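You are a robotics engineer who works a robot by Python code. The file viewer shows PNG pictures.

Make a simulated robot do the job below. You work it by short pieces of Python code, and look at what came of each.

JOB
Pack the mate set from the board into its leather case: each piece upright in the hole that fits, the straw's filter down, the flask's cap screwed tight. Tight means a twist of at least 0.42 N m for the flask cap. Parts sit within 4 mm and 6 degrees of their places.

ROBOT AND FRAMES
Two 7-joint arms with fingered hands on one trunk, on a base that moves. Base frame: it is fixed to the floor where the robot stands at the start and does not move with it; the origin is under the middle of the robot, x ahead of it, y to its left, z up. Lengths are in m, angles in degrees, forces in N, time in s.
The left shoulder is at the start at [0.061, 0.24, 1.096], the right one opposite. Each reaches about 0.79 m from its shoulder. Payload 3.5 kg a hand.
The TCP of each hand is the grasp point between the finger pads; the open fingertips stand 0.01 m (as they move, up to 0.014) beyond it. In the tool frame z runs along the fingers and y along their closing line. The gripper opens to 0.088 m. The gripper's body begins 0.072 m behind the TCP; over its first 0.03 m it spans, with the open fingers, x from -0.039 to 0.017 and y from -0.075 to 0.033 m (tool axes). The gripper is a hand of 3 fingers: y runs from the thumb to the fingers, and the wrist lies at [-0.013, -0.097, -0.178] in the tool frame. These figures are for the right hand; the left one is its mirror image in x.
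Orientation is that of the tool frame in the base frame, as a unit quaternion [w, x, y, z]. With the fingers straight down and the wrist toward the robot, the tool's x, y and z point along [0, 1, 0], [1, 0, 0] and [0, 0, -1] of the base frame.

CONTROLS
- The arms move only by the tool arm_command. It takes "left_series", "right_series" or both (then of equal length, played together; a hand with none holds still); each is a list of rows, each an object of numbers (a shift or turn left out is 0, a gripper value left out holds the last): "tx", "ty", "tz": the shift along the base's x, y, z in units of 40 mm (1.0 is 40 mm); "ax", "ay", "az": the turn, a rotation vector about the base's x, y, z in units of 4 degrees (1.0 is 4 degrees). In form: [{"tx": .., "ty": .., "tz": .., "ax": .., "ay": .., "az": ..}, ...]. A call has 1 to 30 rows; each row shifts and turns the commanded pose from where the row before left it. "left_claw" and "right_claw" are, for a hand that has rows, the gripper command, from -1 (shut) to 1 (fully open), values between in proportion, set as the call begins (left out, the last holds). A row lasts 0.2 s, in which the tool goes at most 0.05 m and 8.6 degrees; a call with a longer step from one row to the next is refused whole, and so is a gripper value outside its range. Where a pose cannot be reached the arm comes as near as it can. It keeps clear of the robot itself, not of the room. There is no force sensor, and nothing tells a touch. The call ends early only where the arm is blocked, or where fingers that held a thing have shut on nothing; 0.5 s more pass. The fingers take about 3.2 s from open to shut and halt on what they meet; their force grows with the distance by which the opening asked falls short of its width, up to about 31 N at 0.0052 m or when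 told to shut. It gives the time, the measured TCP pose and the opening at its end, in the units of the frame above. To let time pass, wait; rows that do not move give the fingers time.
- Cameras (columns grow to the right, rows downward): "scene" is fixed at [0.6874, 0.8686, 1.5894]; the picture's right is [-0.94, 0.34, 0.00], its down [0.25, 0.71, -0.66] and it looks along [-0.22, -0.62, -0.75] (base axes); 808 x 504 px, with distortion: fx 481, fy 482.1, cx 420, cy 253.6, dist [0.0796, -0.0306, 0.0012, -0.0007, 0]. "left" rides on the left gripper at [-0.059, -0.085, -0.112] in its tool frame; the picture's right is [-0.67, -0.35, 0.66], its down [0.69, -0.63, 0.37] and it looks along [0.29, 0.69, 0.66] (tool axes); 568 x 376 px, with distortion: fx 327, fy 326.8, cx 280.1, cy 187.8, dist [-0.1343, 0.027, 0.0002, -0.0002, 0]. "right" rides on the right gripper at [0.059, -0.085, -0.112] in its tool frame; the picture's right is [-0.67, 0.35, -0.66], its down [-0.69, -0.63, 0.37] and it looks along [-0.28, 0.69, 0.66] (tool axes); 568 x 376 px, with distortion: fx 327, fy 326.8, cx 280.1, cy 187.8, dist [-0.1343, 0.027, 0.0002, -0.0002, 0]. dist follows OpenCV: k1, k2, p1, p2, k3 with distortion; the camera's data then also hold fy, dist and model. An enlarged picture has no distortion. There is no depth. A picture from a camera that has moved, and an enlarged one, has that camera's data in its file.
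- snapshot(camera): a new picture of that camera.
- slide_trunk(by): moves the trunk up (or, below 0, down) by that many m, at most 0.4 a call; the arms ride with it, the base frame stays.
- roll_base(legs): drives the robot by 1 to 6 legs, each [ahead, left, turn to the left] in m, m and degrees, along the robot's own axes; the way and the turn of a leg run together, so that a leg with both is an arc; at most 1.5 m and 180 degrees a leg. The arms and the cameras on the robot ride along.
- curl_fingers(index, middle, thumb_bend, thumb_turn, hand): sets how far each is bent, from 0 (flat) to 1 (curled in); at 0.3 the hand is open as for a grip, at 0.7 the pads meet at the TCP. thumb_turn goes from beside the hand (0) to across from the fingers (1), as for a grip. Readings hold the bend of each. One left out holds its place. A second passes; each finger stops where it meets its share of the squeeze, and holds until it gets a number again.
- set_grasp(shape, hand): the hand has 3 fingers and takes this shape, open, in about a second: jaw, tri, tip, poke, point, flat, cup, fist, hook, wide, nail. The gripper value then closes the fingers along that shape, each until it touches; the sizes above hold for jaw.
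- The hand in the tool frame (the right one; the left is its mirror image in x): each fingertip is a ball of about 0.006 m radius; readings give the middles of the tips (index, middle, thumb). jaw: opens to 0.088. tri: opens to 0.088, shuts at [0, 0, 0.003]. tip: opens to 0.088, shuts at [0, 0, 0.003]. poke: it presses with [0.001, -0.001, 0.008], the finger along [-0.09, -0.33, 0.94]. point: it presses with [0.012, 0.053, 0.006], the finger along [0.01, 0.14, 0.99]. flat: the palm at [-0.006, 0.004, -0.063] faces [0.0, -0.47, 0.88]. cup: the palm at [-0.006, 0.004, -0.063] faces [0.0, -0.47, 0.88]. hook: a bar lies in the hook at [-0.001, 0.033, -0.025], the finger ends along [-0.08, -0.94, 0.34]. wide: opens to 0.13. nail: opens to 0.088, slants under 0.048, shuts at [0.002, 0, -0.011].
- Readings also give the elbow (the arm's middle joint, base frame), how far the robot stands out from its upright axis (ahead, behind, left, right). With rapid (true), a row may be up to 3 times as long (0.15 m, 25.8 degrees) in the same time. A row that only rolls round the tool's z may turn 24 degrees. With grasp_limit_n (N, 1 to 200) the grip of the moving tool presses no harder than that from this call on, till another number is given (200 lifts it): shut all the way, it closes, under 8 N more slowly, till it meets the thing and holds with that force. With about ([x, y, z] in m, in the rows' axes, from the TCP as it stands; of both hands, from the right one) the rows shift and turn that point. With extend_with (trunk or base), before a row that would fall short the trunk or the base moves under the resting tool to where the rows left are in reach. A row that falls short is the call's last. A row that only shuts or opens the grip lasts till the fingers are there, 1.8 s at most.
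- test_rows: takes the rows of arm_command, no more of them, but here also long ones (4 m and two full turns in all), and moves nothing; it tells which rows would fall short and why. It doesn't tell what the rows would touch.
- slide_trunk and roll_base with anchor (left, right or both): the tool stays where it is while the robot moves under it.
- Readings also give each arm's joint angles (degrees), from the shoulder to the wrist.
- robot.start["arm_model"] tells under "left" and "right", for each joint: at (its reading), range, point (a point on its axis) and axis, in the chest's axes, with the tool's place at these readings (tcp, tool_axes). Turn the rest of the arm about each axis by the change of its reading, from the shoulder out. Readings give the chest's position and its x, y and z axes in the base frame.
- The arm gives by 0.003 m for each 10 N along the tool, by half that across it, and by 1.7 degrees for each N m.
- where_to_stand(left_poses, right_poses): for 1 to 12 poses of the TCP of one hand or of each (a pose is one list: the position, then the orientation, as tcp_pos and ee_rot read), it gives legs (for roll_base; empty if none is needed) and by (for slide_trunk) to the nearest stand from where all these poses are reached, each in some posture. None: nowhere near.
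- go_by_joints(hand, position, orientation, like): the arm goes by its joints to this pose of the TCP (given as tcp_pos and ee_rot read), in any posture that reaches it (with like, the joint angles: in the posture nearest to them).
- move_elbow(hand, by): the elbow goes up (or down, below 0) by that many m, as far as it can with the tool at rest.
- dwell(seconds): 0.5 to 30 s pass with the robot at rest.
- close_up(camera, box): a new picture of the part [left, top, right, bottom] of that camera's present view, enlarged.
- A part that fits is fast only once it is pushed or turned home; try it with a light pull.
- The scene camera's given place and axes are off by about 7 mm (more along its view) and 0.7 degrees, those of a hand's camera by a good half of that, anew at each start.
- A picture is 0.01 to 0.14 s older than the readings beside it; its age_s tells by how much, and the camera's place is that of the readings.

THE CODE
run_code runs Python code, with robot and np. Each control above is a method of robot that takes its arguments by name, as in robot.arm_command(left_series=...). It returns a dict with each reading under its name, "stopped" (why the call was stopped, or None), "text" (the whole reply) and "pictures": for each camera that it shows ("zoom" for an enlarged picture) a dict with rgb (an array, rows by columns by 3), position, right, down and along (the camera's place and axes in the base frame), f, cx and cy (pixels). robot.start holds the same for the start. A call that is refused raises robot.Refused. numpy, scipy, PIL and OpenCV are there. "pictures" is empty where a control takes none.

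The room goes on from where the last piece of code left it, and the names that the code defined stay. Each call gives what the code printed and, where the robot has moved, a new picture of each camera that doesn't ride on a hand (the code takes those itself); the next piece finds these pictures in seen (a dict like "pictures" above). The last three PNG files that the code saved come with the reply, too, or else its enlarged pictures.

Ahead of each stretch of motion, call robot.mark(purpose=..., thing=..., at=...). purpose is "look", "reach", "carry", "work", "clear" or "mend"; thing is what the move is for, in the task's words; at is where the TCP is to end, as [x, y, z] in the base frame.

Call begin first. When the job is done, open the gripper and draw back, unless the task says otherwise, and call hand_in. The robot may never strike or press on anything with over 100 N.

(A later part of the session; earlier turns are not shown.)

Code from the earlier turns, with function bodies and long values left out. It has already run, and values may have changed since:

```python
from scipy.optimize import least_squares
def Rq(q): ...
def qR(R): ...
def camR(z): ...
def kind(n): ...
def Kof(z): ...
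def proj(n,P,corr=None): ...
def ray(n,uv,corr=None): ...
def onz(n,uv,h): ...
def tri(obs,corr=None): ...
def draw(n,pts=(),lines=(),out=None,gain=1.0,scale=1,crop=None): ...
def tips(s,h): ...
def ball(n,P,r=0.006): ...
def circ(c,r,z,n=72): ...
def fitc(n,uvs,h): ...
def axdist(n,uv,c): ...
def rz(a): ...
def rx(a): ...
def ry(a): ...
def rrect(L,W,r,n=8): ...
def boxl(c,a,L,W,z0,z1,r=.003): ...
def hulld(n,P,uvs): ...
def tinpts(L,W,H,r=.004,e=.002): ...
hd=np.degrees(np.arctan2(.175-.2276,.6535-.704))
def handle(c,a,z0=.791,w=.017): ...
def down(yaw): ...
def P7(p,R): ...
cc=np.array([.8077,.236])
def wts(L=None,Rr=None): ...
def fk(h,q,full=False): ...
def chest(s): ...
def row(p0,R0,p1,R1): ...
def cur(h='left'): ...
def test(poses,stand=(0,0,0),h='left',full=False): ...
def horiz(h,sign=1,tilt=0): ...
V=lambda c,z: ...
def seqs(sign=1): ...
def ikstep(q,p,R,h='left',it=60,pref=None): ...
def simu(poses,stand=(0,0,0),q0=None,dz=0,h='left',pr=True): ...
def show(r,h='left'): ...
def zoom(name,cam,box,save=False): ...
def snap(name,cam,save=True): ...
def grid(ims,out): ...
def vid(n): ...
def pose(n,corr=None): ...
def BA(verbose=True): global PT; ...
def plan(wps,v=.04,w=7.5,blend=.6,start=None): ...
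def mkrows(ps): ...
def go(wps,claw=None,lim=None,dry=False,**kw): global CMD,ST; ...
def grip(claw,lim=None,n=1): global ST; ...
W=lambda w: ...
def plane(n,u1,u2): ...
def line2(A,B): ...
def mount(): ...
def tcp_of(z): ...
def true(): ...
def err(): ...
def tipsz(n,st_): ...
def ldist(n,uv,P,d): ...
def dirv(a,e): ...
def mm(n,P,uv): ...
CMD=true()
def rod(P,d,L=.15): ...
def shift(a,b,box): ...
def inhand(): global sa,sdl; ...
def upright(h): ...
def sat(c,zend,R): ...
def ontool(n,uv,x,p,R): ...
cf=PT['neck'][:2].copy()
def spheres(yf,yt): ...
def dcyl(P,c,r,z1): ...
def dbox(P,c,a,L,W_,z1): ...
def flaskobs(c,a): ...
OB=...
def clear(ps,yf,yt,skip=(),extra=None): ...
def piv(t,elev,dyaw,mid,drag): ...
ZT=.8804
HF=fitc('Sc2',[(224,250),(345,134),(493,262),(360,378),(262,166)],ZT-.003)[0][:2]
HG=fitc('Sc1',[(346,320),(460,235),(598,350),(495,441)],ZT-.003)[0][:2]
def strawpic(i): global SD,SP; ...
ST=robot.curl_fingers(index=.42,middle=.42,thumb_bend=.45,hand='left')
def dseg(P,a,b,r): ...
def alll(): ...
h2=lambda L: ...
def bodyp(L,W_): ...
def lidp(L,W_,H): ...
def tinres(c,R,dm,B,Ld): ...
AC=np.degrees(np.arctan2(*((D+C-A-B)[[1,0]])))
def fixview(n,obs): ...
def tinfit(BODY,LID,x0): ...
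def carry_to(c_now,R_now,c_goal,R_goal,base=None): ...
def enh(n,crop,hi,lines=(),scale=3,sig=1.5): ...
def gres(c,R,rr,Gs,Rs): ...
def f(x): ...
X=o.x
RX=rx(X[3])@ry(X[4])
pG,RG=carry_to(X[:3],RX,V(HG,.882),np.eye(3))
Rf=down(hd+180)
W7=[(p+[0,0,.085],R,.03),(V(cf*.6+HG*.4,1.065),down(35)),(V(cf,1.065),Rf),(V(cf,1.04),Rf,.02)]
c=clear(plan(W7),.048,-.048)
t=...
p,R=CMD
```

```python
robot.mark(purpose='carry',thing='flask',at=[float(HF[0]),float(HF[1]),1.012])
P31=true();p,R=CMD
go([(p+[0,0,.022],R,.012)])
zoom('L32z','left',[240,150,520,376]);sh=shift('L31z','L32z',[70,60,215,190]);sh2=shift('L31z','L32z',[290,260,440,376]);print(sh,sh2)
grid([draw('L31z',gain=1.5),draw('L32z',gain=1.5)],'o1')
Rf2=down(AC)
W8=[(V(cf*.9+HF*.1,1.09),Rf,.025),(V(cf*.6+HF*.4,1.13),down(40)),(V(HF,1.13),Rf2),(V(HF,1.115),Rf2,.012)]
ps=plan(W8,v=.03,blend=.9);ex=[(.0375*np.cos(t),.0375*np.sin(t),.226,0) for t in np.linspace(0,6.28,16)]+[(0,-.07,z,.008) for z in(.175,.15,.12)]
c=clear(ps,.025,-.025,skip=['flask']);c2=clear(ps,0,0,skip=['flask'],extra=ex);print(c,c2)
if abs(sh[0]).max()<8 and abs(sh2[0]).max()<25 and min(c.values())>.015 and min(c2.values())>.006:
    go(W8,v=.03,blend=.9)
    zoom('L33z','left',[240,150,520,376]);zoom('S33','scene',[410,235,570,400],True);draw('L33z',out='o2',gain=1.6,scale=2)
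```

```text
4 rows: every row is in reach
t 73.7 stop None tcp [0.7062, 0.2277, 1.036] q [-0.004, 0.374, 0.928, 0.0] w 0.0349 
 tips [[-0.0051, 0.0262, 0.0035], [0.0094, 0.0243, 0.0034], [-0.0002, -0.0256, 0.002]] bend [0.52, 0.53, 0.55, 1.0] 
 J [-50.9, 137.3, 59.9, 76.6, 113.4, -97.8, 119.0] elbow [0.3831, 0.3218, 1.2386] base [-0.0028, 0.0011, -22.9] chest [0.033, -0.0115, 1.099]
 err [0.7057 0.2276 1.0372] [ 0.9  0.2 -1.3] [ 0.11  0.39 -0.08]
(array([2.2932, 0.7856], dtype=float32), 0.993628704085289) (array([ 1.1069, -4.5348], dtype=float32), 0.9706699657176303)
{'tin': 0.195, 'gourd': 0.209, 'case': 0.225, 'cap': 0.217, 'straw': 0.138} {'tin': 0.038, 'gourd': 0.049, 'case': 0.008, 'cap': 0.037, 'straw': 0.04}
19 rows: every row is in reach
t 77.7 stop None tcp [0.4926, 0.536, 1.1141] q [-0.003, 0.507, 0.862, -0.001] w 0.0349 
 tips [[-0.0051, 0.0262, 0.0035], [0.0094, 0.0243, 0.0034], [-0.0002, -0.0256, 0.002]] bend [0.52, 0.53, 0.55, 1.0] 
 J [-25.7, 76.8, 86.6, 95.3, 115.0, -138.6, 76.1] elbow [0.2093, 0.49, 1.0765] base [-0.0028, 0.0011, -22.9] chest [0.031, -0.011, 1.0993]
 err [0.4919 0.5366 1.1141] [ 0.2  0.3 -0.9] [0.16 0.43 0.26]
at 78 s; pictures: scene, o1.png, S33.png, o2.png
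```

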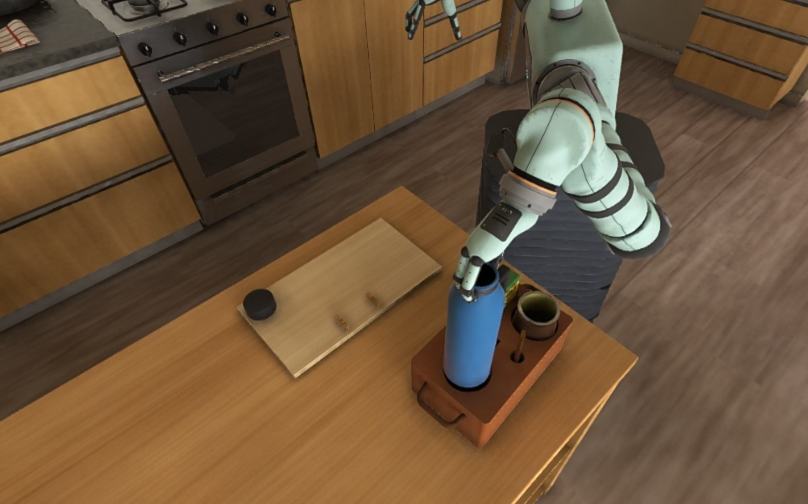

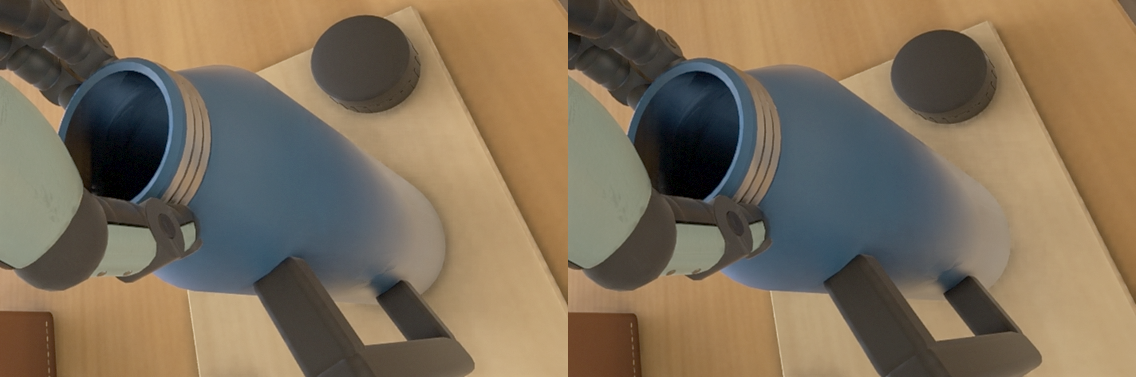

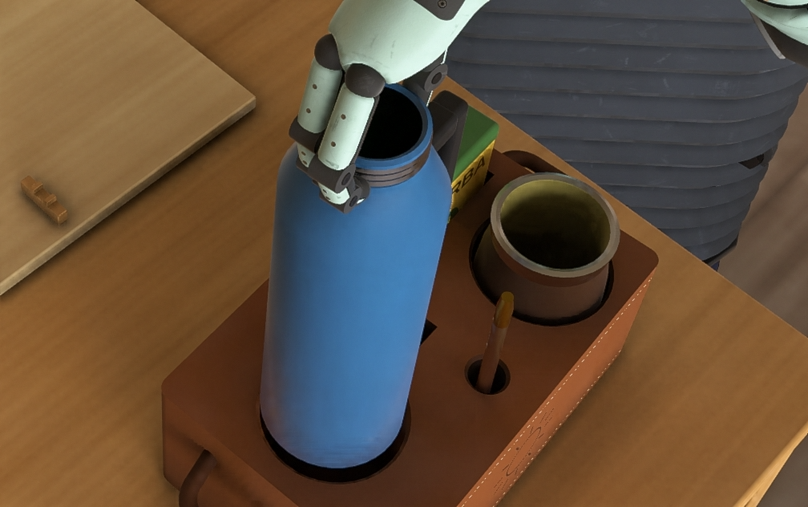

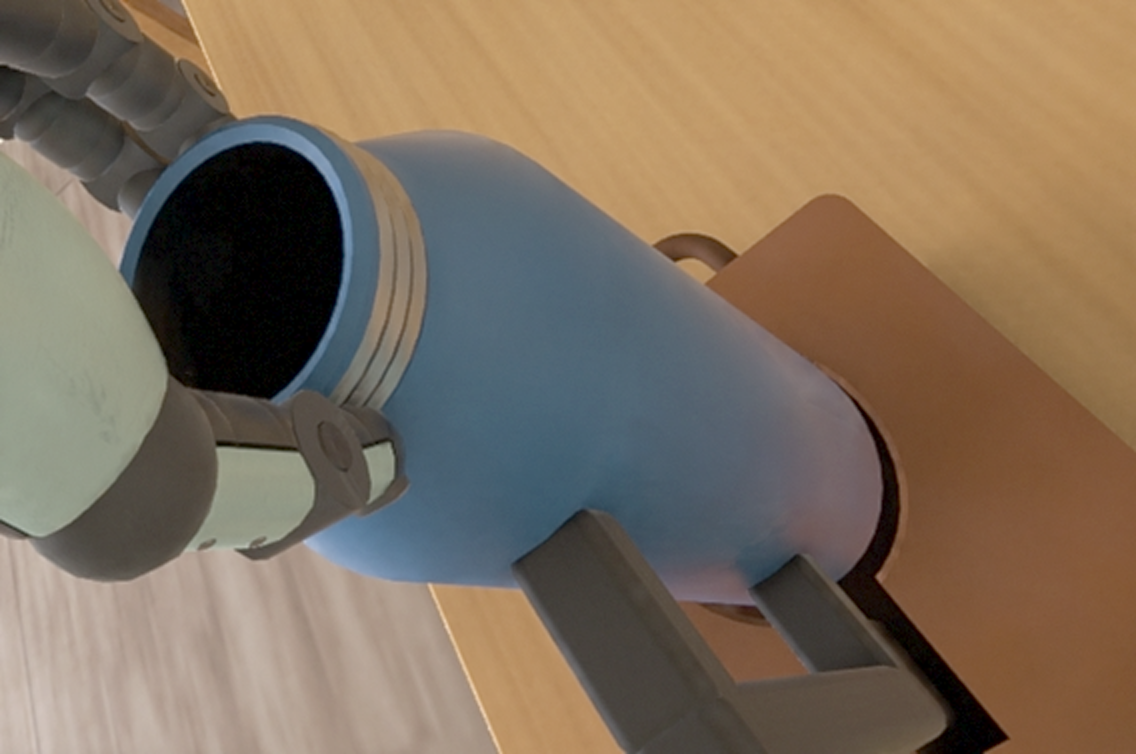

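```python
sj=onz('Sc2',(414,137),ZT)
fixview('L33z',[('L33z',P_,u) for P_,u in zip([PT['s1'],sj],h2([(1010,741),(884,579)]))])
def fres(c,R,dm,Bs,Ns,Hs):
    r,hr,hw,h0,h1=dm
    body=np.vstack([circ((0,0),r-.002,0,96),circ((0,0),r,.002,96),circ((0,0),r,.19,96)])@R.T+c
    neck=circ((0,0),.0203,.233,96)@R.T+c
    hb=(np.vstack([tinpts(hr-.03,hw,h1-h0,.002,.002)])+[(hr+.03)/2,0,h0])@R.T+c
    return np.concatenate([hulld(n,body,u) for n,u in Bs.items()]+[hulld(n,neck,u) for n,u in Ns.items()]+[hulld(n,hb,u) for n,u in Hs.items()])
B1={'S33':[(274,220),(262,380),(449,215),(410,390),(280,447),(330,468),(380,453)],'L33z':h2([(560,180),(780,338),(860,410),(882,490),(860,558),(700,602),(450,585)])}
N1={'L33z':h2([(270,142),(344,250),(150,225),(300,371),(200,163)]),'S33':[(424,122),(385,160),(400,92)]}
H1={'L33z':h2([(915,665),(935,738)]),'S33':[(457,95),(464,132)]}
B0={'S31':[(277,235),(332,400),(440,240),(474,380),(360,457),(400,470),(450,455)],'L31z':[(290,91),(400,174),(430,197),(446,245),(432,283),(220,292)],'Rb2':[(392,29),(256,250)],'Lb':[(55,0),(148,135),(198,0),(238,80)]}
N0={'Sb3':[(376,77),(421,43),(464,70),(421,103)],'L31z':[(133,70),(169,125)]}
H0={'L31z':[(455,340)],'S31':[(432,89),(450,135),(472,240)],'L1d':[(340,88),(440,165),(450,233)],'Rh':h2([(600,503),(480,641)])}
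d0_=np.array([.0373,.075,.014,.053,.184])
def f(x): return np.r_[fres(x[:3],rx(x[3])@ry(x[4])@rz(x[5]),x[9:],B1,N1,H1),fres(np.r_[x[6:8],.7913],rz(x[8]),x[9:],B0,N0,H0),(x[9:]-d0_)*100]
o=least_squares(f,np.r_[HF,.889,0,0,AC-180,cf,hd,d0_],x_scale=[.001]*3+[1,1,1,.001,.001,1]+[.001]*5,loss='soft_l1',f_scale=.7);X=o.x;print(X,o.fun.round(1));RX=rx(X[3])@ry(X[4])@rz(X[5])
sm=(PT['s1']+PT['s2'])/2;print('foot off',X[:2]-HF,'slot dir',np.degrees(np.arctan2(sm[1]-HF[1],sm[0]-HF[0])),np.linalg.norm(sm[:2]-HF))
LL=[l@RX.T+X[:3] for l in [circ((0,0),X[9],.001),circ((0,0),X[9],.19),circ((0,0),.0203,.233)]+boxl(((X[10]+.036)/2,0),0,X[10]-.036,X[11],X[12],X[13],.002)]+[circ(HF,.041,ZT)]
draw('S33',[],LL,'o1',1.5);draw('L33z',[],LL,'o2',1.5,2);
```

```text
before [ 1.6 -0.2  0.5  1.7]
view [0.5 0.3 0.2] [-0.15 -0.03 -0.15] [ 0.4 -0.9 -0.4  1. ]
[   0.494     0.5367    0.8898    0.2098   -0.4722 -148.1287    0.706     0.2268 -133.9259    0.0376    0.0747    0.0148    0.0461    0.1863] [ 0.7 -0.3 -0.5  0.5  0.6 -0.  -0.5 -0.1  0.4  0.1 -0.6 -0.3  0.6  0.1 -0.6 -0.6 -0.4 -0.8 -0.4 -0.4 -0.8  0.1  0.6  1.  -0.7  0.6 -0.4 -1.1  0.2  1.4 -1.6
 -0.7 -0.1  2.7  1.6  2.3 -0.3 -1.5 -0.7  1.1 -0.1 -0.1 -0.2 -0.3  0.4 -1.1  0.7  0.3 -0.6 -0.1 -2.3  0.   0.7 -0.4 -0.2 -1.1  0.  -0.1 -0.  -0.2  0.  -0.
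  0.1 -0.7  0.2]
foot off [0.0023 0.0003] slot dir -151.0920153417984 0.07933516507046595
at 78 s; pictures: o1.png, o2.png
```

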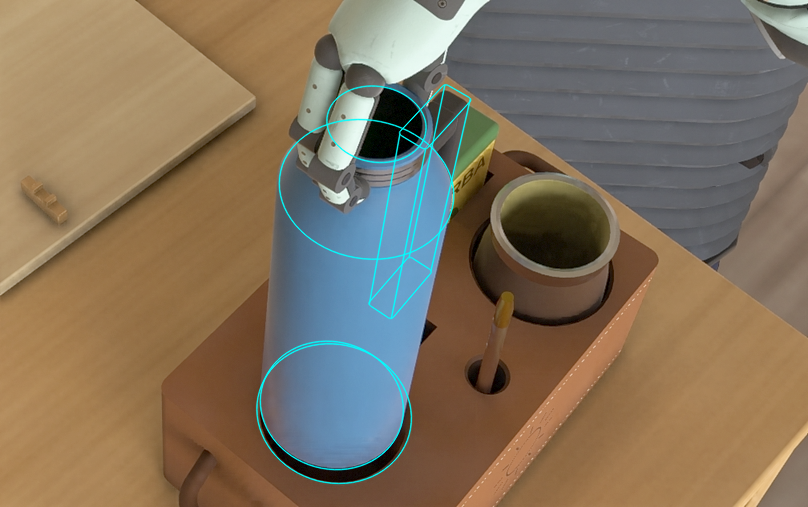

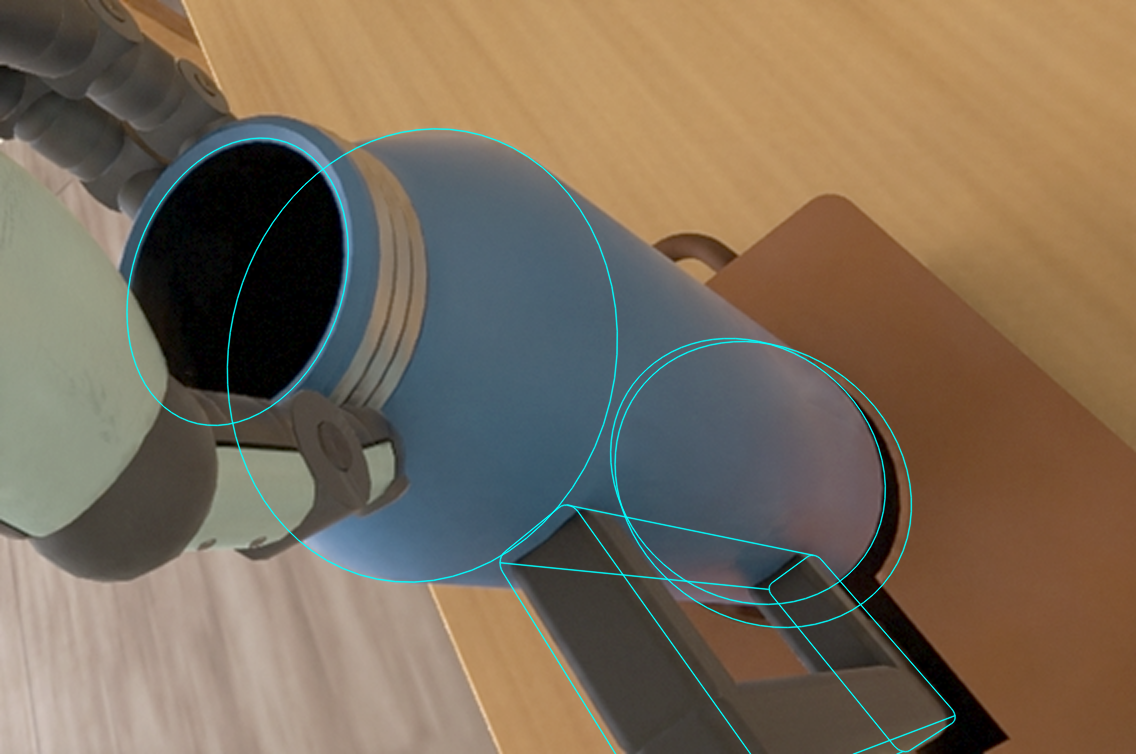

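```python
FD=X[9:].copy()
pF,RF=carry_to(X[:3],RX,V(HF,.885),rz(-150.8))
go([(pF,RF,.004),(pF-[0,0,.012],RF,.005),(pF-[0,0,.046],RF,.012)],w=2)
zoom('L34z','left',[330,200,568,376]);zoom('S34','scene',[410,235,570,400],True)
p,R=true();LL=[l@rz(-151.1).T+V(HF,.839) for l in boxl(((FD[1]+.036)/2,0),0,FD[1]-.036,FD[2],FD[3],FD[4],.002)]
draw('L34z',[np.array([PT['s1'],PT['s2']])],LL,out='o2',gain=1.6,scale=2);
```

```text
9 rows: every row is in reach
t 79.8 stop None tcp [0.4915, 0.5365, 1.0638] q [-0.007, 0.529, 0.849, -0.005] w 0.0349 
 tips [[-0.0051, 0.0262, 0.0035], [0.0094, 0.0243, 0.0034], [-0.0002, -0.0256, 0.002]] bend [0.52, 0.53, 0.55, 1.0] 
 J [-19.7, 69.0, 80.3, 100.5, 109.6, -135.2, 70.1] elbow [0.2068, 0.4882, 1.0309] base [-0.0028, 0.0011, -22.9] chest [0.0308, -0.011, 1.0997]
 err [0.4916 0.5356 1.0631] [ 0.1 -1.3 -1. ] [ 0.14  0.46 -0.15]
at 80 s; pictures: scene, S34.png, o2.png
```

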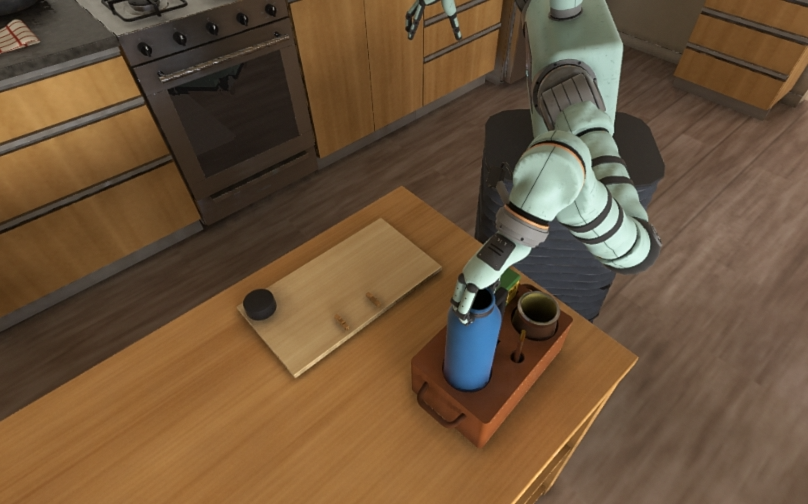

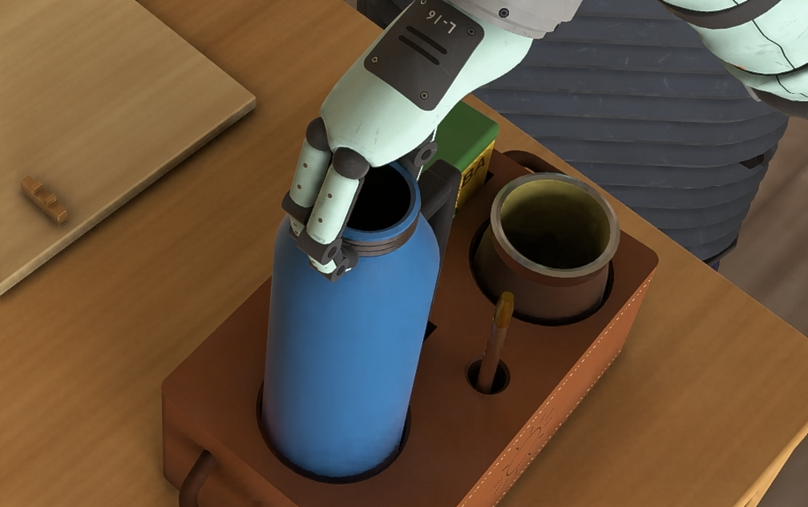

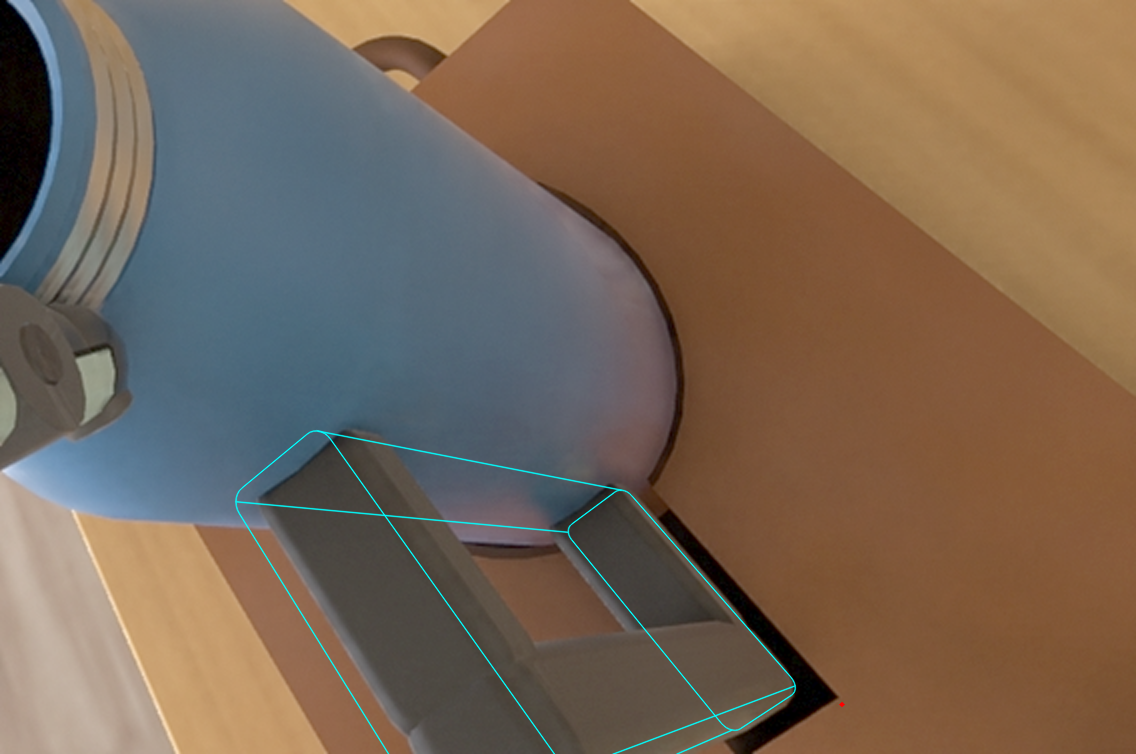

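```python
go([(pF-[0,-.0005,.062],RF,.006),(pF-[0,-.0005,.088],RF,.012),(pF-[0,-.0005,.0975],RF,.005)])
zoom('L35z','left',[330,200,568,376],True);zoom('S35','scene',[410,235,570,400],True);print(shift('L34z','L35z',[0,0,90,150]),shift('S34','S35',[560,180,680,400]))
```

```text
9 rows: every row is in reach
t 81.8 stop None tcp [0.4915, 0.5361, 1.013] q [-0.006, 0.529, 0.849, -0.005] w 0.0343 
 tips [[-0.0051, 0.0262, 0.0035], [0.0096, 0.0259, 0.0032], [0.0004, -0.0264, 0.0025]] bend [0.52, 0.52, 0.58, 1.0] 
 J [-14.5, 61.1, 75.3, 104.4, 101.4, -132.1, 65.3] elbow [0.2008, 0.4724, 0.9885] base [-0.0028, 0.0011, -22.9] chest [0.0309, -0.0098, 1.0983]
 err [0.4915 0.5369 1.0133] [ 0.1 -0.5  0.6] [ 0.23  0.43 -0.06]
(array([-3.6891,  0.6337], dtype=float32), 0.9955933513104837) (array([-0.0278, -0.0115], dtype=float32), 0.9990326500239121)
at 82 s; pictures: scene, L35z.png, S35.png
```

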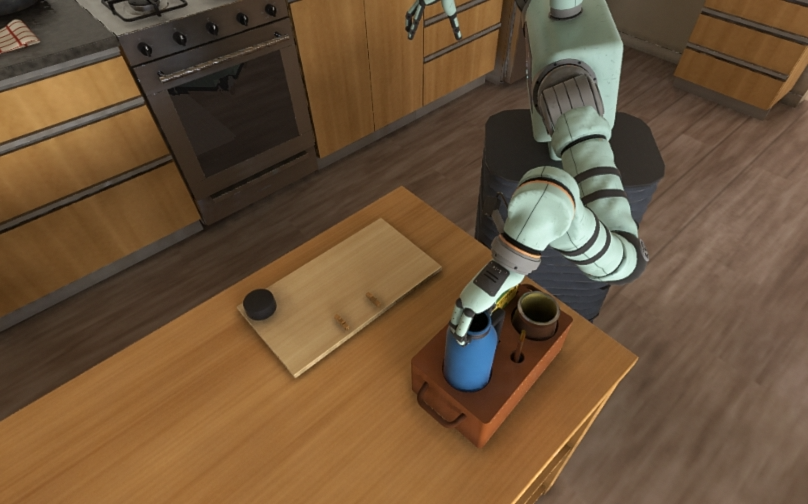

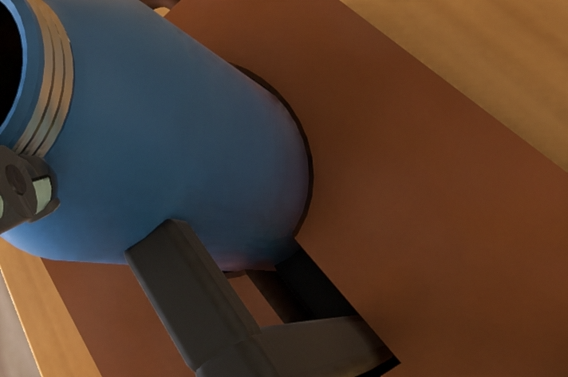

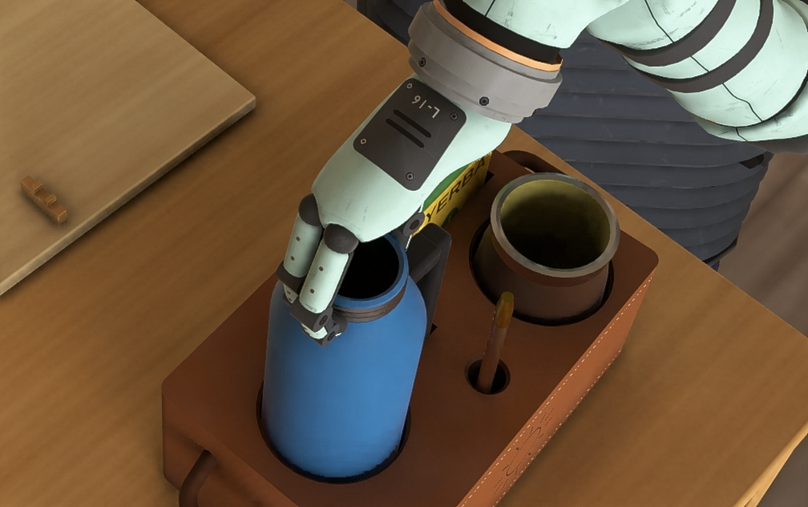

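```python
CS={'Scap':[(283,319),(310,339),(345,345),(390,337),(430,311),(451,275),(253,238),(270,197),(305,168),(355,153),(400,161),(430,187)],'L31z':[(311,60),(362,15),(422,68),(372,113),(327,28),(405,100)],'L29':h2([(839,396),(897,340),(963,405),(905,460)])}
def capp(r,h): return np.vstack([circ((0,0),r,0,96),circ((0,0),r,h-.0015,96),circ((0,0),r-.0015,h,96)])
o=least_squares(lambda x:np.concatenate([hulld(n,capp(x[2],x[3])+[x[0],x[1],.7913],u) for n,u in CS.items()]),[*cc,.029,.027],x_scale=.001);print(o.x,o.fun.round(1));cc=o.x[:2];CD=o.x[2:]
robot.mark(purpose='clear',thing='flask',at=[float(HF[0]),float(HF[1]),1.06])
grip(W(.062))
OB['flask']=flaskobs(HF,AC-180)
p,R=CMD;Rc=down(8)
W9=[(p+[0,0,.045],R,.025),(V(HF*.65+cc*.35,1.045),down(20)),(V(cc,.89),Rc),(V(cc,.838),Rc,.02)]
c=clear(plan(W9),.04,-.04);print(c);simu([x[:2] for x in W9]+[(V(cc,.809),Rc)]);t=test([x[:2] for x in W9]+[(V(cc,.807),Rc)]);print(t)
if min(c.values())>.002 and 'every' in t:
    robot.mark(purpose='reach',thing='flask cap',at=[float(cc[0]),float(cc[1]),.809])
    go(W9,claw=W(.076))
    zoom('L36','left',[230,130,460,345]);zoom('S36','scene',[410,280,570,400],True);draw('L36',[],[circ(cc,CD[0],.7913),circ(cc,CD[0],.7913+CD[1]-.001)],'o1',1.6,2)
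```

```text
[0.8096 0.2368 0.0285 0.031 ] [ 0.2 -0.4 -0.6 -0.1  0.4  0.7 -0.6 -0.8 -0.5 -0.   0.2  1.3  0.   0.5  1.3 -0.7  1.2 -0.6 -0.6  0.4 -0.5 -0.9]
t 83.2 stop None tcp [0.4903, 0.5378, 1.0112] q [-0.006, 0.529, 0.849, -0.006] w 0.0614 
 tips [[-0.0058, 0.0365, 0.0036], [0.0085, 0.0364, 0.0031], [0.0002, -0.0382, 0.0021]] bend [0.42, 0.42, 0.43, 0.99] 
 J [-14.4, 61.0, 75.2, 104.2, 101.3, -132.0, 65.1] elbow [0.1989, 0.4754, 0.9867] base [-0.0028, 0.0011, -22.9] chest [0.0306, -0.0102, 1.0983]
 err [0.4901 0.5375 1.0119] [-1.3  0.1 -0.8] [ 0.11  0.56 -0.1 ]
{'flask': 0.007, 'tin': 0.102, 'gourd': 0.115, 'case': 0.122, 'cap': 0.013, 'straw': 0.051}
    [ -20.   68.   79.  100.  107. -132.   68.] err 0.000 elbow [0.2  0.49 1.03] wrist [0.4  0.51 1.24]
    [ -12.   84.   52.   97.  100. -111.   71.] err 0.000 elbow [0.27 0.48 1.08] wrist [0.51 0.41 1.22]
    [ 59.  63. -25.  58.  70. -80.  54.] err 0.000 elbow [0.44 0.32 1.03] wrist [0.71 0.24 1.07]
    [ 56.  60. -26.  55.  66. -72.  53.] err 0.000 elbow [0.43 0.31 1.01] wrist [0.71 0.24 1.02]
    [ 55.  58. -27.  52.  63. -68.  51.] err 0.000 elbow [0.43 0.3  1.  ] wrist [0.71 0.24 0.99]
every row is in reach
19 rows: every row is in reach
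t 87.3 stop None tcp [0.81, 0.2359, 0.8377] q [-0.004, 0.655, 0.756, -0.001] w 0.0752 
 tips [[-0.0044, 0.0443, 0.0035], [0.0093, 0.0443, 0.0032], [-0.0003, -0.0455, 0.0024]] bend [0.35, 0.35, 0.37, 0.98] 
 J [53.2, 56.0, -16.0, 56.5, 60.7, -77.3, 51.3] elbow [0.4302, 0.3063, 0.9951] base [-0.0028, 0.0011, -22.9] chest [0.0318, -0.01, 1.0985]
 err [0.809  0.2365 0.8371] [-0.6 -0.4 -0.9] [0.13 0.38 0.06]
at 87 s; pictures: scene, S36.png, o1.png
```

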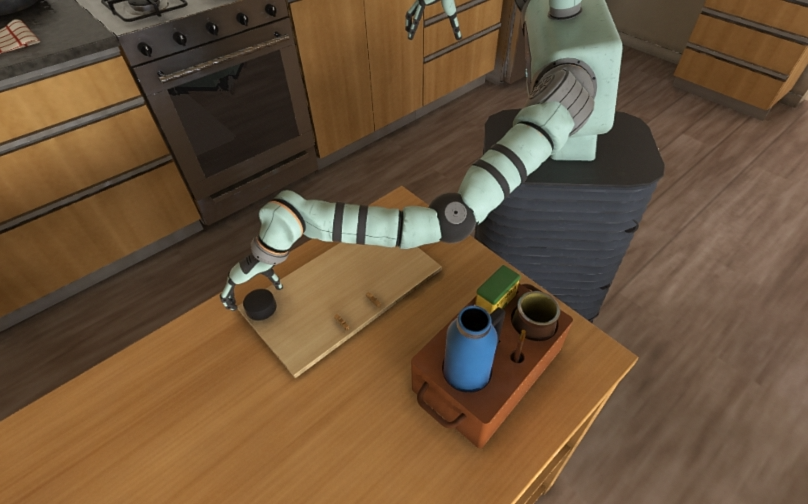

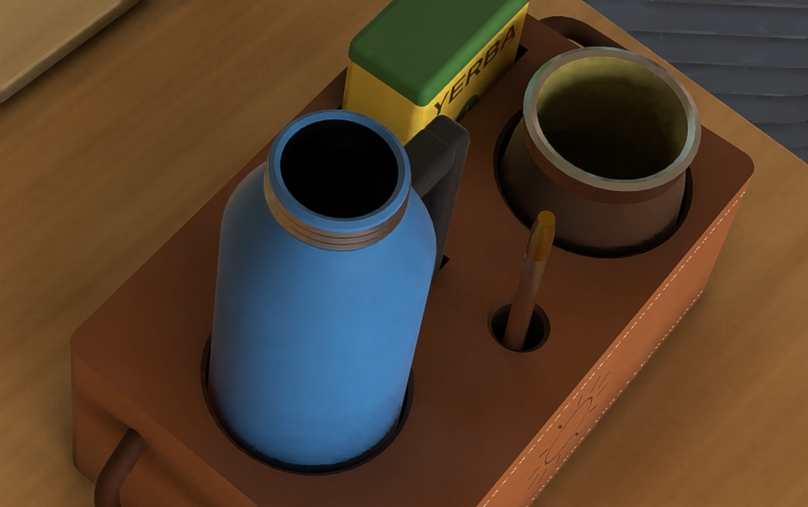

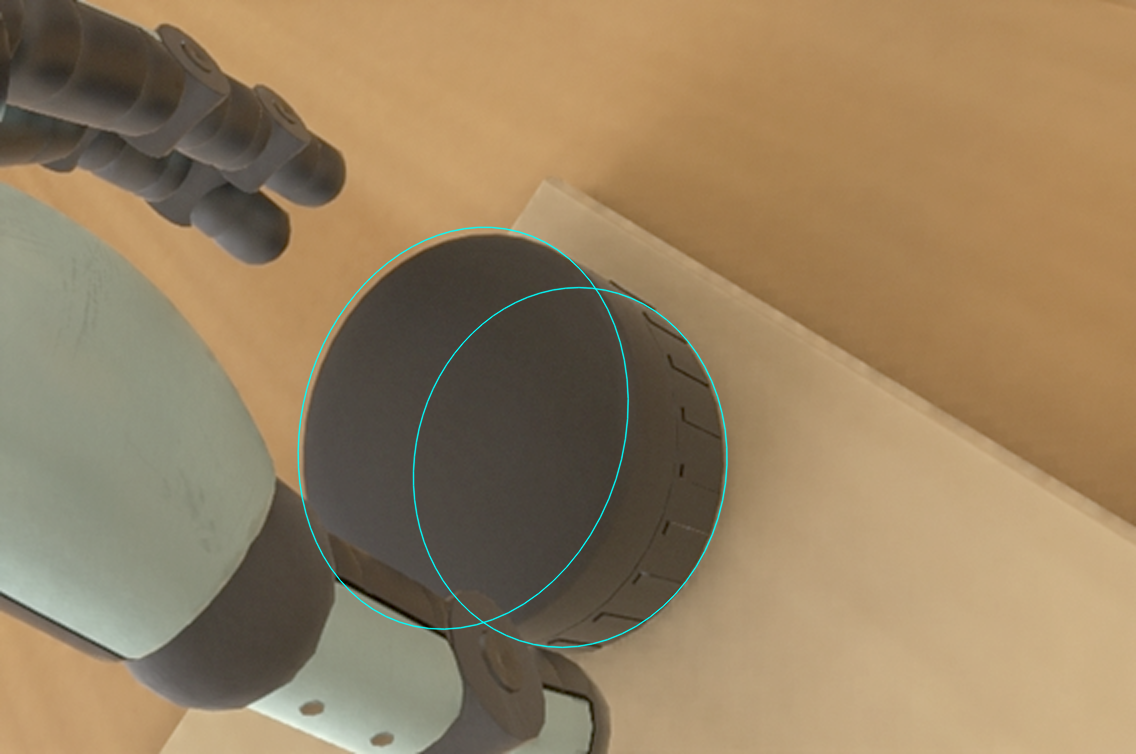

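```python
go([(V(cc,.812)+Rc@[-.0005,.0008,0],Rc,.014)])
zoom('L37','left',[230,130,460,345]);P37=true()
grip(-1,lim=16)
zoom('L38','left',[230,130,460,345]);grid([draw('L37',gain=1.6),draw('L38',gain=1.6)],'o1')
ZN=.7893+.233
print(fitc('S36',[(280,165),(340,120),(398,172),(340,218),(297,133),(382,204),(296,200),(383,137)],ZN-.0005),fitc('S36',[(268,160),(340,110),(411,172)],ZN-.001))
for a0 in(90,100,110,120,130):
    pre=[(V(cc,.9),Rc),(V(cc*.4+HF*.6,1.06),down(8+(a0-8)*.6)),(V(HF,1.065),down(a0)),(V(HF,1.02),down(a0))]
    print(a0,test(pre+[(V(HF,1.02),down(a)) for a in range(a0-10,-101,-10)])[:150])
```

```text
4 rows: every row is in reach
t 88.4 stop None tcp [0.8105, 0.2358, 0.8098] q [-0.003, 0.655, 0.756, -0.002] w 0.0752 
 tips [[-0.0044, 0.0443, 0.0035], [0.0093, 0.0443, 0.0032], [-0.0003, -0.0455, 0.0024]] bend [0.35, 0.35, 0.37, 0.98] 
 J [52.4, 54.3, -16.8, 53.7, 58.5, -72.7, 49.5] elbow [0.4284, 0.2984, 0.984] base [-0.0028, 0.0011, -22.9] chest [0.0318, -0.01, 1.0985]
 err [0.8103 0.2385 0.8121] [-0.2  2.1  0.1] [0.07 0.35 0.1 ]
t 90.0 stop None tcp [0.8104, 0.2357, 0.8101] q [-0.003, 0.655, 0.756, -0.002] w 0.0519 
 tips [[-0.0053, 0.0327, 0.0028], [0.0091, 0.033, 0.0023], [0.0003, -0.031, 0.0033]] bend [0.45, 0.45, 0.48, 1.0] 
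 J [52.4, 54.3, -16.8, 53.7, 58.5, -72.8, 49.5] elbow [0.4284, 0.2984, 0.984] base [-0.0028, 0.0011, -22.9] chest [0.0317, -0.01, 1.0986]
 err [0.8102 0.2384 0.8124] [-0.2  1.9  0.4] [0.07 0.36 0.12]
(array([0.4912, 0.5358, 0.0197]), array([ 0.1, -0.1, -0. ,  0. , -0.3, -0.3,  0.2,  0.4])) (array([0.4911, 0.5357, 0.024 ]), array([ 0., -0.,  0.]))
90 every row is in reach
100 every row is in reach
110 every row is in reach
120 every row is in reach
130 every row is in reach
at 90 s; pictures: scene, o1.png
```

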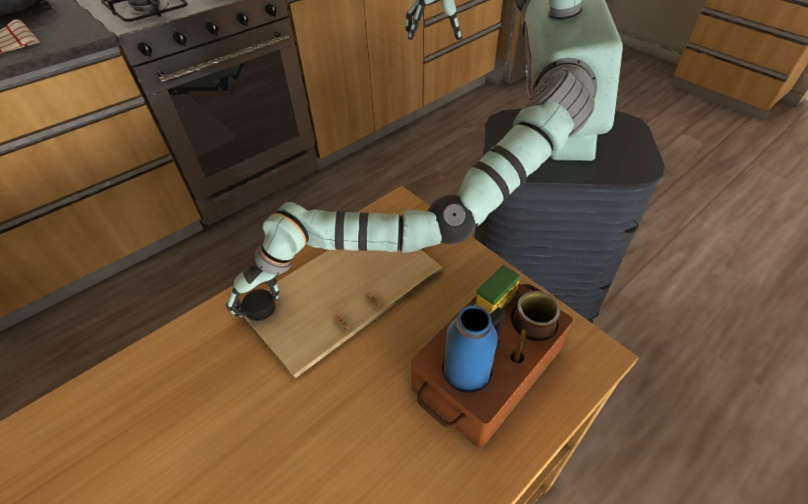

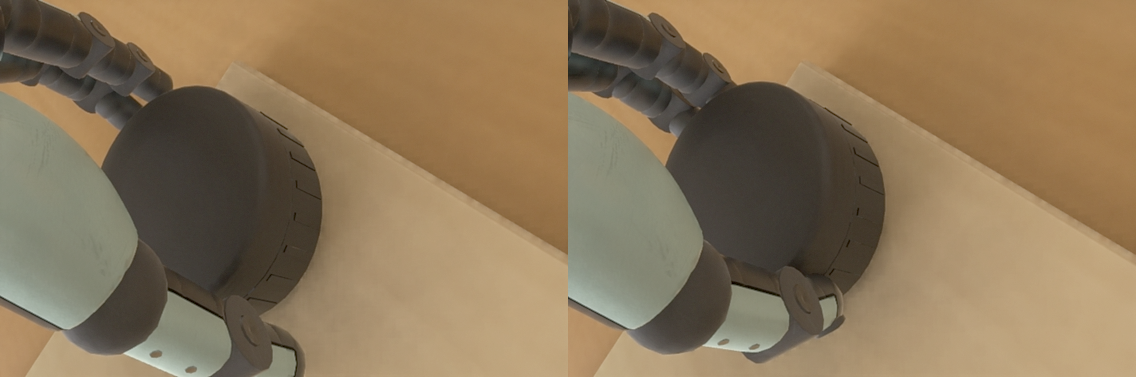

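```python
NK=np.array([.4912,.5358]);P38=true()
for a0 in(130,140,150,160):
    pre=[(V(cc,.9),Rc),(V(cc*.4+HF*.6,1.07),down(8+(a0-8)*.6)),(V(HF,1.065),down(a0)),(V(HF,1.03),down(a0))]
    L_=list(range(a0-15,-171,-15));print(a0,L_[-1],len(L_)+4,test(pre+[(V(HF,1.025),down(a)) for a in L_])[:190])
a0=130
pre=[(V(cc,.9),Rc),(V(cc*.4+HF*.6,1.07),down(8+(a0-8)*.6)),(V(HF,1.065),down(a0)),(V(HF,1.03),down(a0))]
simu(pre+[(V(HF,1.025),down(a)) for a in range(a0-30,-141,-30)]);
```

```text
130 -170 24 left hand would fall short: row 21, 22 (row 21: joint 3, 6 at its end (1 is at the shoulder); short by 0.002 m and 8.0 degrees; another posture of the arm reaches the last pose; with extend_
140 -160 24 left hand would fall short: row 22 (row 22: joint 3, 6 at its end (1 is at the shoulder); short by 0.002 m and 12.0 degrees; another posture of the arm reaches the last pose; with extend_wit
150 -165 25 left hand would fall short: row 22, 23 (row 22: joint 3, 6 at its end (1 is at the shoulder); short by 0.002 m and 4.0 degrees; another posture of the arm reaches the last pose; with extend_
160 -170 26 left hand would fall short: row 23, 24 (row 23: joint 3, 6 at its end (1 is at the shoulder); short by 0.002 m and 8.0 degrees; another posture of the arm reaches the last pose; with extend_
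    [ 58.  59. -14.  59.  65. -86.  53.] err 0.000 elbow [0.44 0.31 1.02] wrist [0.71 0.24 1.08]
    [  52.  105.  -28.   87.  125. -144.  155.] err 0.000 elbow [0.33 0.43 1.18] wrist [0.59 0.32 1.25]
    [  27.  133.  -44.   81.  149. -123.  168.] err 0.000 elbow [0.26 0.4  1.28] wrist [0.54 0.45 1.24]
    [  25.  132.  -46.   84.  145. -116.  167.] err 0.000 elbow [0.27 0.41 1.28] wrist [0.54 0.45 1.21]
    [ 44. 137. -62.  99. 122. -95. 139.] err 0.000 elbow [0.22 0.42 1.29] wrist [0.5  0.44 1.2 ]
    [ 65. 143. -77. 108. 106. -78. 108.] err 0.000 elbow [0.17 0.43 1.27] wrist [0.45 0.45 1.2 ]
    [ 84. 147. -88. 108. 103. -65.  67.] err 0.012 elbow [0.13 0.45 1.23] wrist [0.42 0.48 1.2 ]
    [ 91. 147. -93. 100. 125. -58.  16.] err 0.026 elbow [0.13 0.46 1.21] wrist [0.41 0.52 1.2 ]
    [103. 145. -99.  85. 147. -76. -20.] err 0.019 elbow [0.14 0.47 1.18] wrist [0.41 0.58 1.2 ]
    [ 119.  137. -105.   67.  163. -107.  -38.] err 0.000 elbow [0.19 0.48 1.15] wrist [0.44 0.62 1.2 ]
    [ 150.  128. -120.   47.  164. -154.  -33.] err 0.075 elbow [0.26 0.47 1.14] wrist [0.48 0.63 1.21]
    [ -66.  147.  -68.   24.  164. -164.  -62.] err 0.747 elbow [0.4  0.33 1.2 ] wrist [0.62 0.5  1.27]
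    [ -66.  144.  -15.   10.  164. -164.  172.] err 0.486 elbow [0.4  0.33 1.19] wrist [0.65 0.45 1.27]
at 90 s; pictures: scene
```

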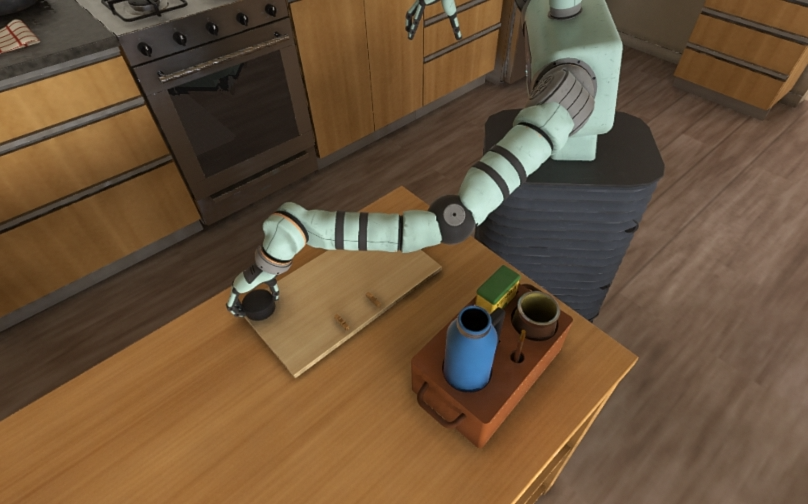

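```python
robot.mark(purpose='carry',thing='flask cap',at=[float(NK[0]),float(NK[1]),1.03])
p,R=CMD;a0=125
W10=[(p+[0,0,.04],Rc,.02),(V(cc*.35+NK*.65,1.07),down(8+(a0-8)*.65)),(V(NK,1.07),down(a0)),(V(NK,1.052),down(a0),.012)]
ps=plan(W10,v=.035);ex=[(.029*np.cos(t),.029*np.sin(t),.021,0) for t in np.linspace(0,6.28,16)]
c=clear(ps,.033,-.031,skip=['cap']);c2=clear(ps,0,0,skip=['cap'],extra=ex);print(c,c2)
if min(c.values())>.015 and min(c2.values())>.004:
    go(W10,v=.035);print([l for l in ST['text'].split('\n') if 'allow' in l])
    zoom('L39','left',[230,130,460,345]);zoom('S39','scene',[410,275,545,360],True);draw('L39',out='o1',gain=1.6,scale=2)
```

```text
{'flask': 0.019, 'tin': 0.155, 'gourd': 0.16, 'case': 0.162, 'straw': 0.077} {'flask': 0.007, 'tin': 0.129, 'gourd': 0.144, 'case': 0.15, 'straw': 0.068}
22 rows: every row is in reach
t 94.7 stop None tcp [0.491, 0.5347, 1.051] q [-0.003, -0.299, 0.954, -0.001] w 0.0499 
 tips [[-0.0061, 0.0336, 0.0043], [0.009, 0.0328, 0.0021], [-0.0001, -0.0323, 0.0031]] bend [0.46, 0.46, 0.5, 0.99] 
 J [28.3, 135.1, -47.9, 85.9, 143.8, -114.9, 160.7] elbow [0.254, 0.403, 1.2887] base [-0.0028, 0.0011, -22.9] chest [0.0324, -0.0108, 1.099]
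 err [0.4905 0.5365 1.0509] [-0.7  0.7 -1.1] [-0.25  0.2  -0.17]
["left joints allow a turn about the tool's z of: [70.0, -20.0]"]
at 95 s; pictures: scene, S39.png, o1.png
```

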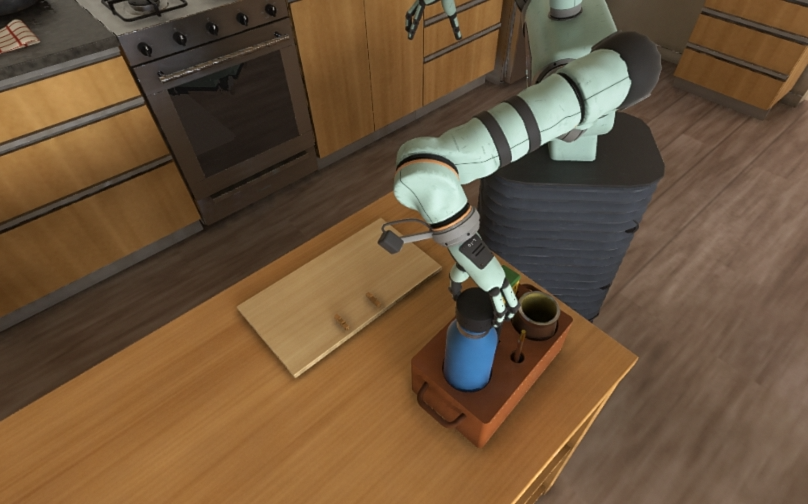

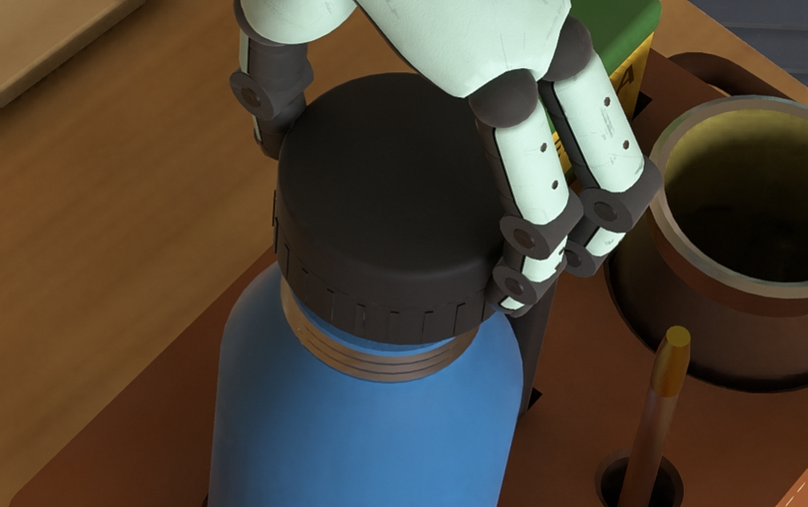

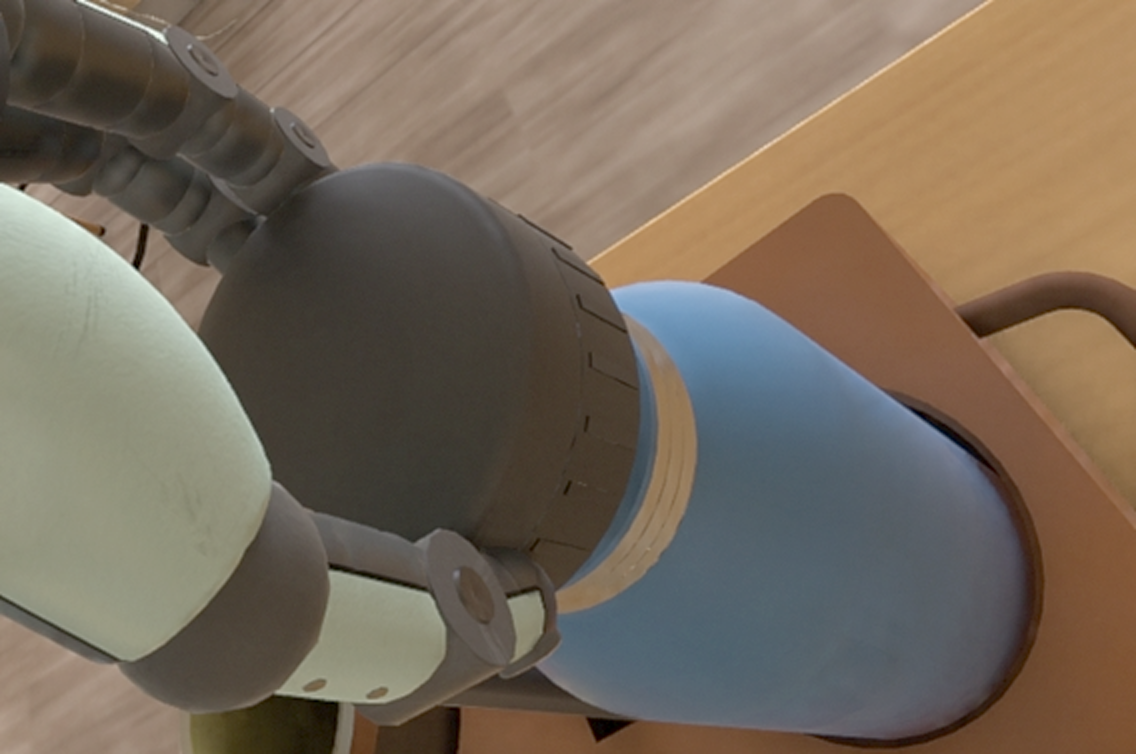

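```python
CS1={'S39':[(281,150),(320,95),(385,72),(300,298),(345,334),(395,344),(450,337)],'L39':h2([(225,275),(300,191),(390,162),(470,187),(615,305),(639,400),(622,505),(575,575)])}
CS0={'L37':[(115,145),(150,103),(195,86),(240,99),(308,152),(322,200),(312,255),(285,295)],'L36':h2([(304,450),(360,302),(485,234),(570,265),(700,360),(724,450),(700,560),(650,620)]),'Scap':CS['Scap']}
NS={'S39':[(300,340),(340,372),(385,382),(430,375),(465,352)],'L39':h2([(670,360),(697,440),(680,530),(620,594)]),'S36':[(275,212),(310,243),(340,250),(375,243),(400,222)]}
def f(x):
    R=rx(x[3])@ry(x[4])
    return np.concatenate([hulld(n,capp(x[7],x[8])@R.T+x[:3],u) for n,u in CS1.items()]+[hulld(n,capp(x[7],x[8])+[x[5],x[6],.7913],u) for n,u in CS0.items()])
o=least_squares(f,[*NK,1.03,0,0,*cc,.0285,.03],x_scale=[.001]*3+[1,1]+[.001]*4);X=o.x;print(X,o.fun.round(1))
o=least_squares(lambda x:np.concatenate([hulld(n,circ(x,x[3],x[2]),u) for n,u in NS.items()]+[[(x[3]-.0245)*1000]]),[*NK,1.005,.0245],x_scale=.001);print('thread foot',o.x,o.fun.round(1));XN=o.x
p,R=true();print('cap in tool',(X[:3]-p)@R,(rx(X[3])@ry(X[4]))[:,2]@R)
L_=list(range(a0-8,-111,-8));print(test([(V(NK,1.035),down(a0))]+[(V(NK,1.033),down(a)) for a in L_]))
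```

```text
[ 0.4905  0.5359  1.0323 -2.7026  1.5666  0.8092  0.2374  0.028   0.0309] [ 0.5 -0.  -0.1 -0.4  0.1 -0.3  0.1 -0.7  0.1 -0.1  0.2  0.4 -0.5 -0.1 -0.2 -0.1  0.1 -0.3  0.1 -1.  -1.9 -2.1 -1.4 -0.5 -0.6  0.2  0.2  1.   0.5  0.6  0.7
  0.9 -0.  -0.5 -0.2  0.3  0.7  0.3  0.2  0.4  0.7  0.7  1.6]
thread foot [0.4914 0.5364 1.0105 0.0244] [ 0.   0.3  0.1  0.1  0.1  0.2  0.4  0.5 -0.3 -1.  -0.4 -0.1 -0.1 -0.  -0.1]
cap in tool [ 0.0003 -0.0004  0.0186] [-0.0441  0.0215 -0.9988]
left hand would fall short: row 11, 12, 13, 14, 15, 16, 17, 18, 19, 20, 21, 22, 23, 24, 25, 26 (row 11: joint 2 at its end (1 is at the shoulder); short by 0.002 m and 4.0 degrees; another posture of the arm reaches the last pose;
at 95 s; pictures: scene
```

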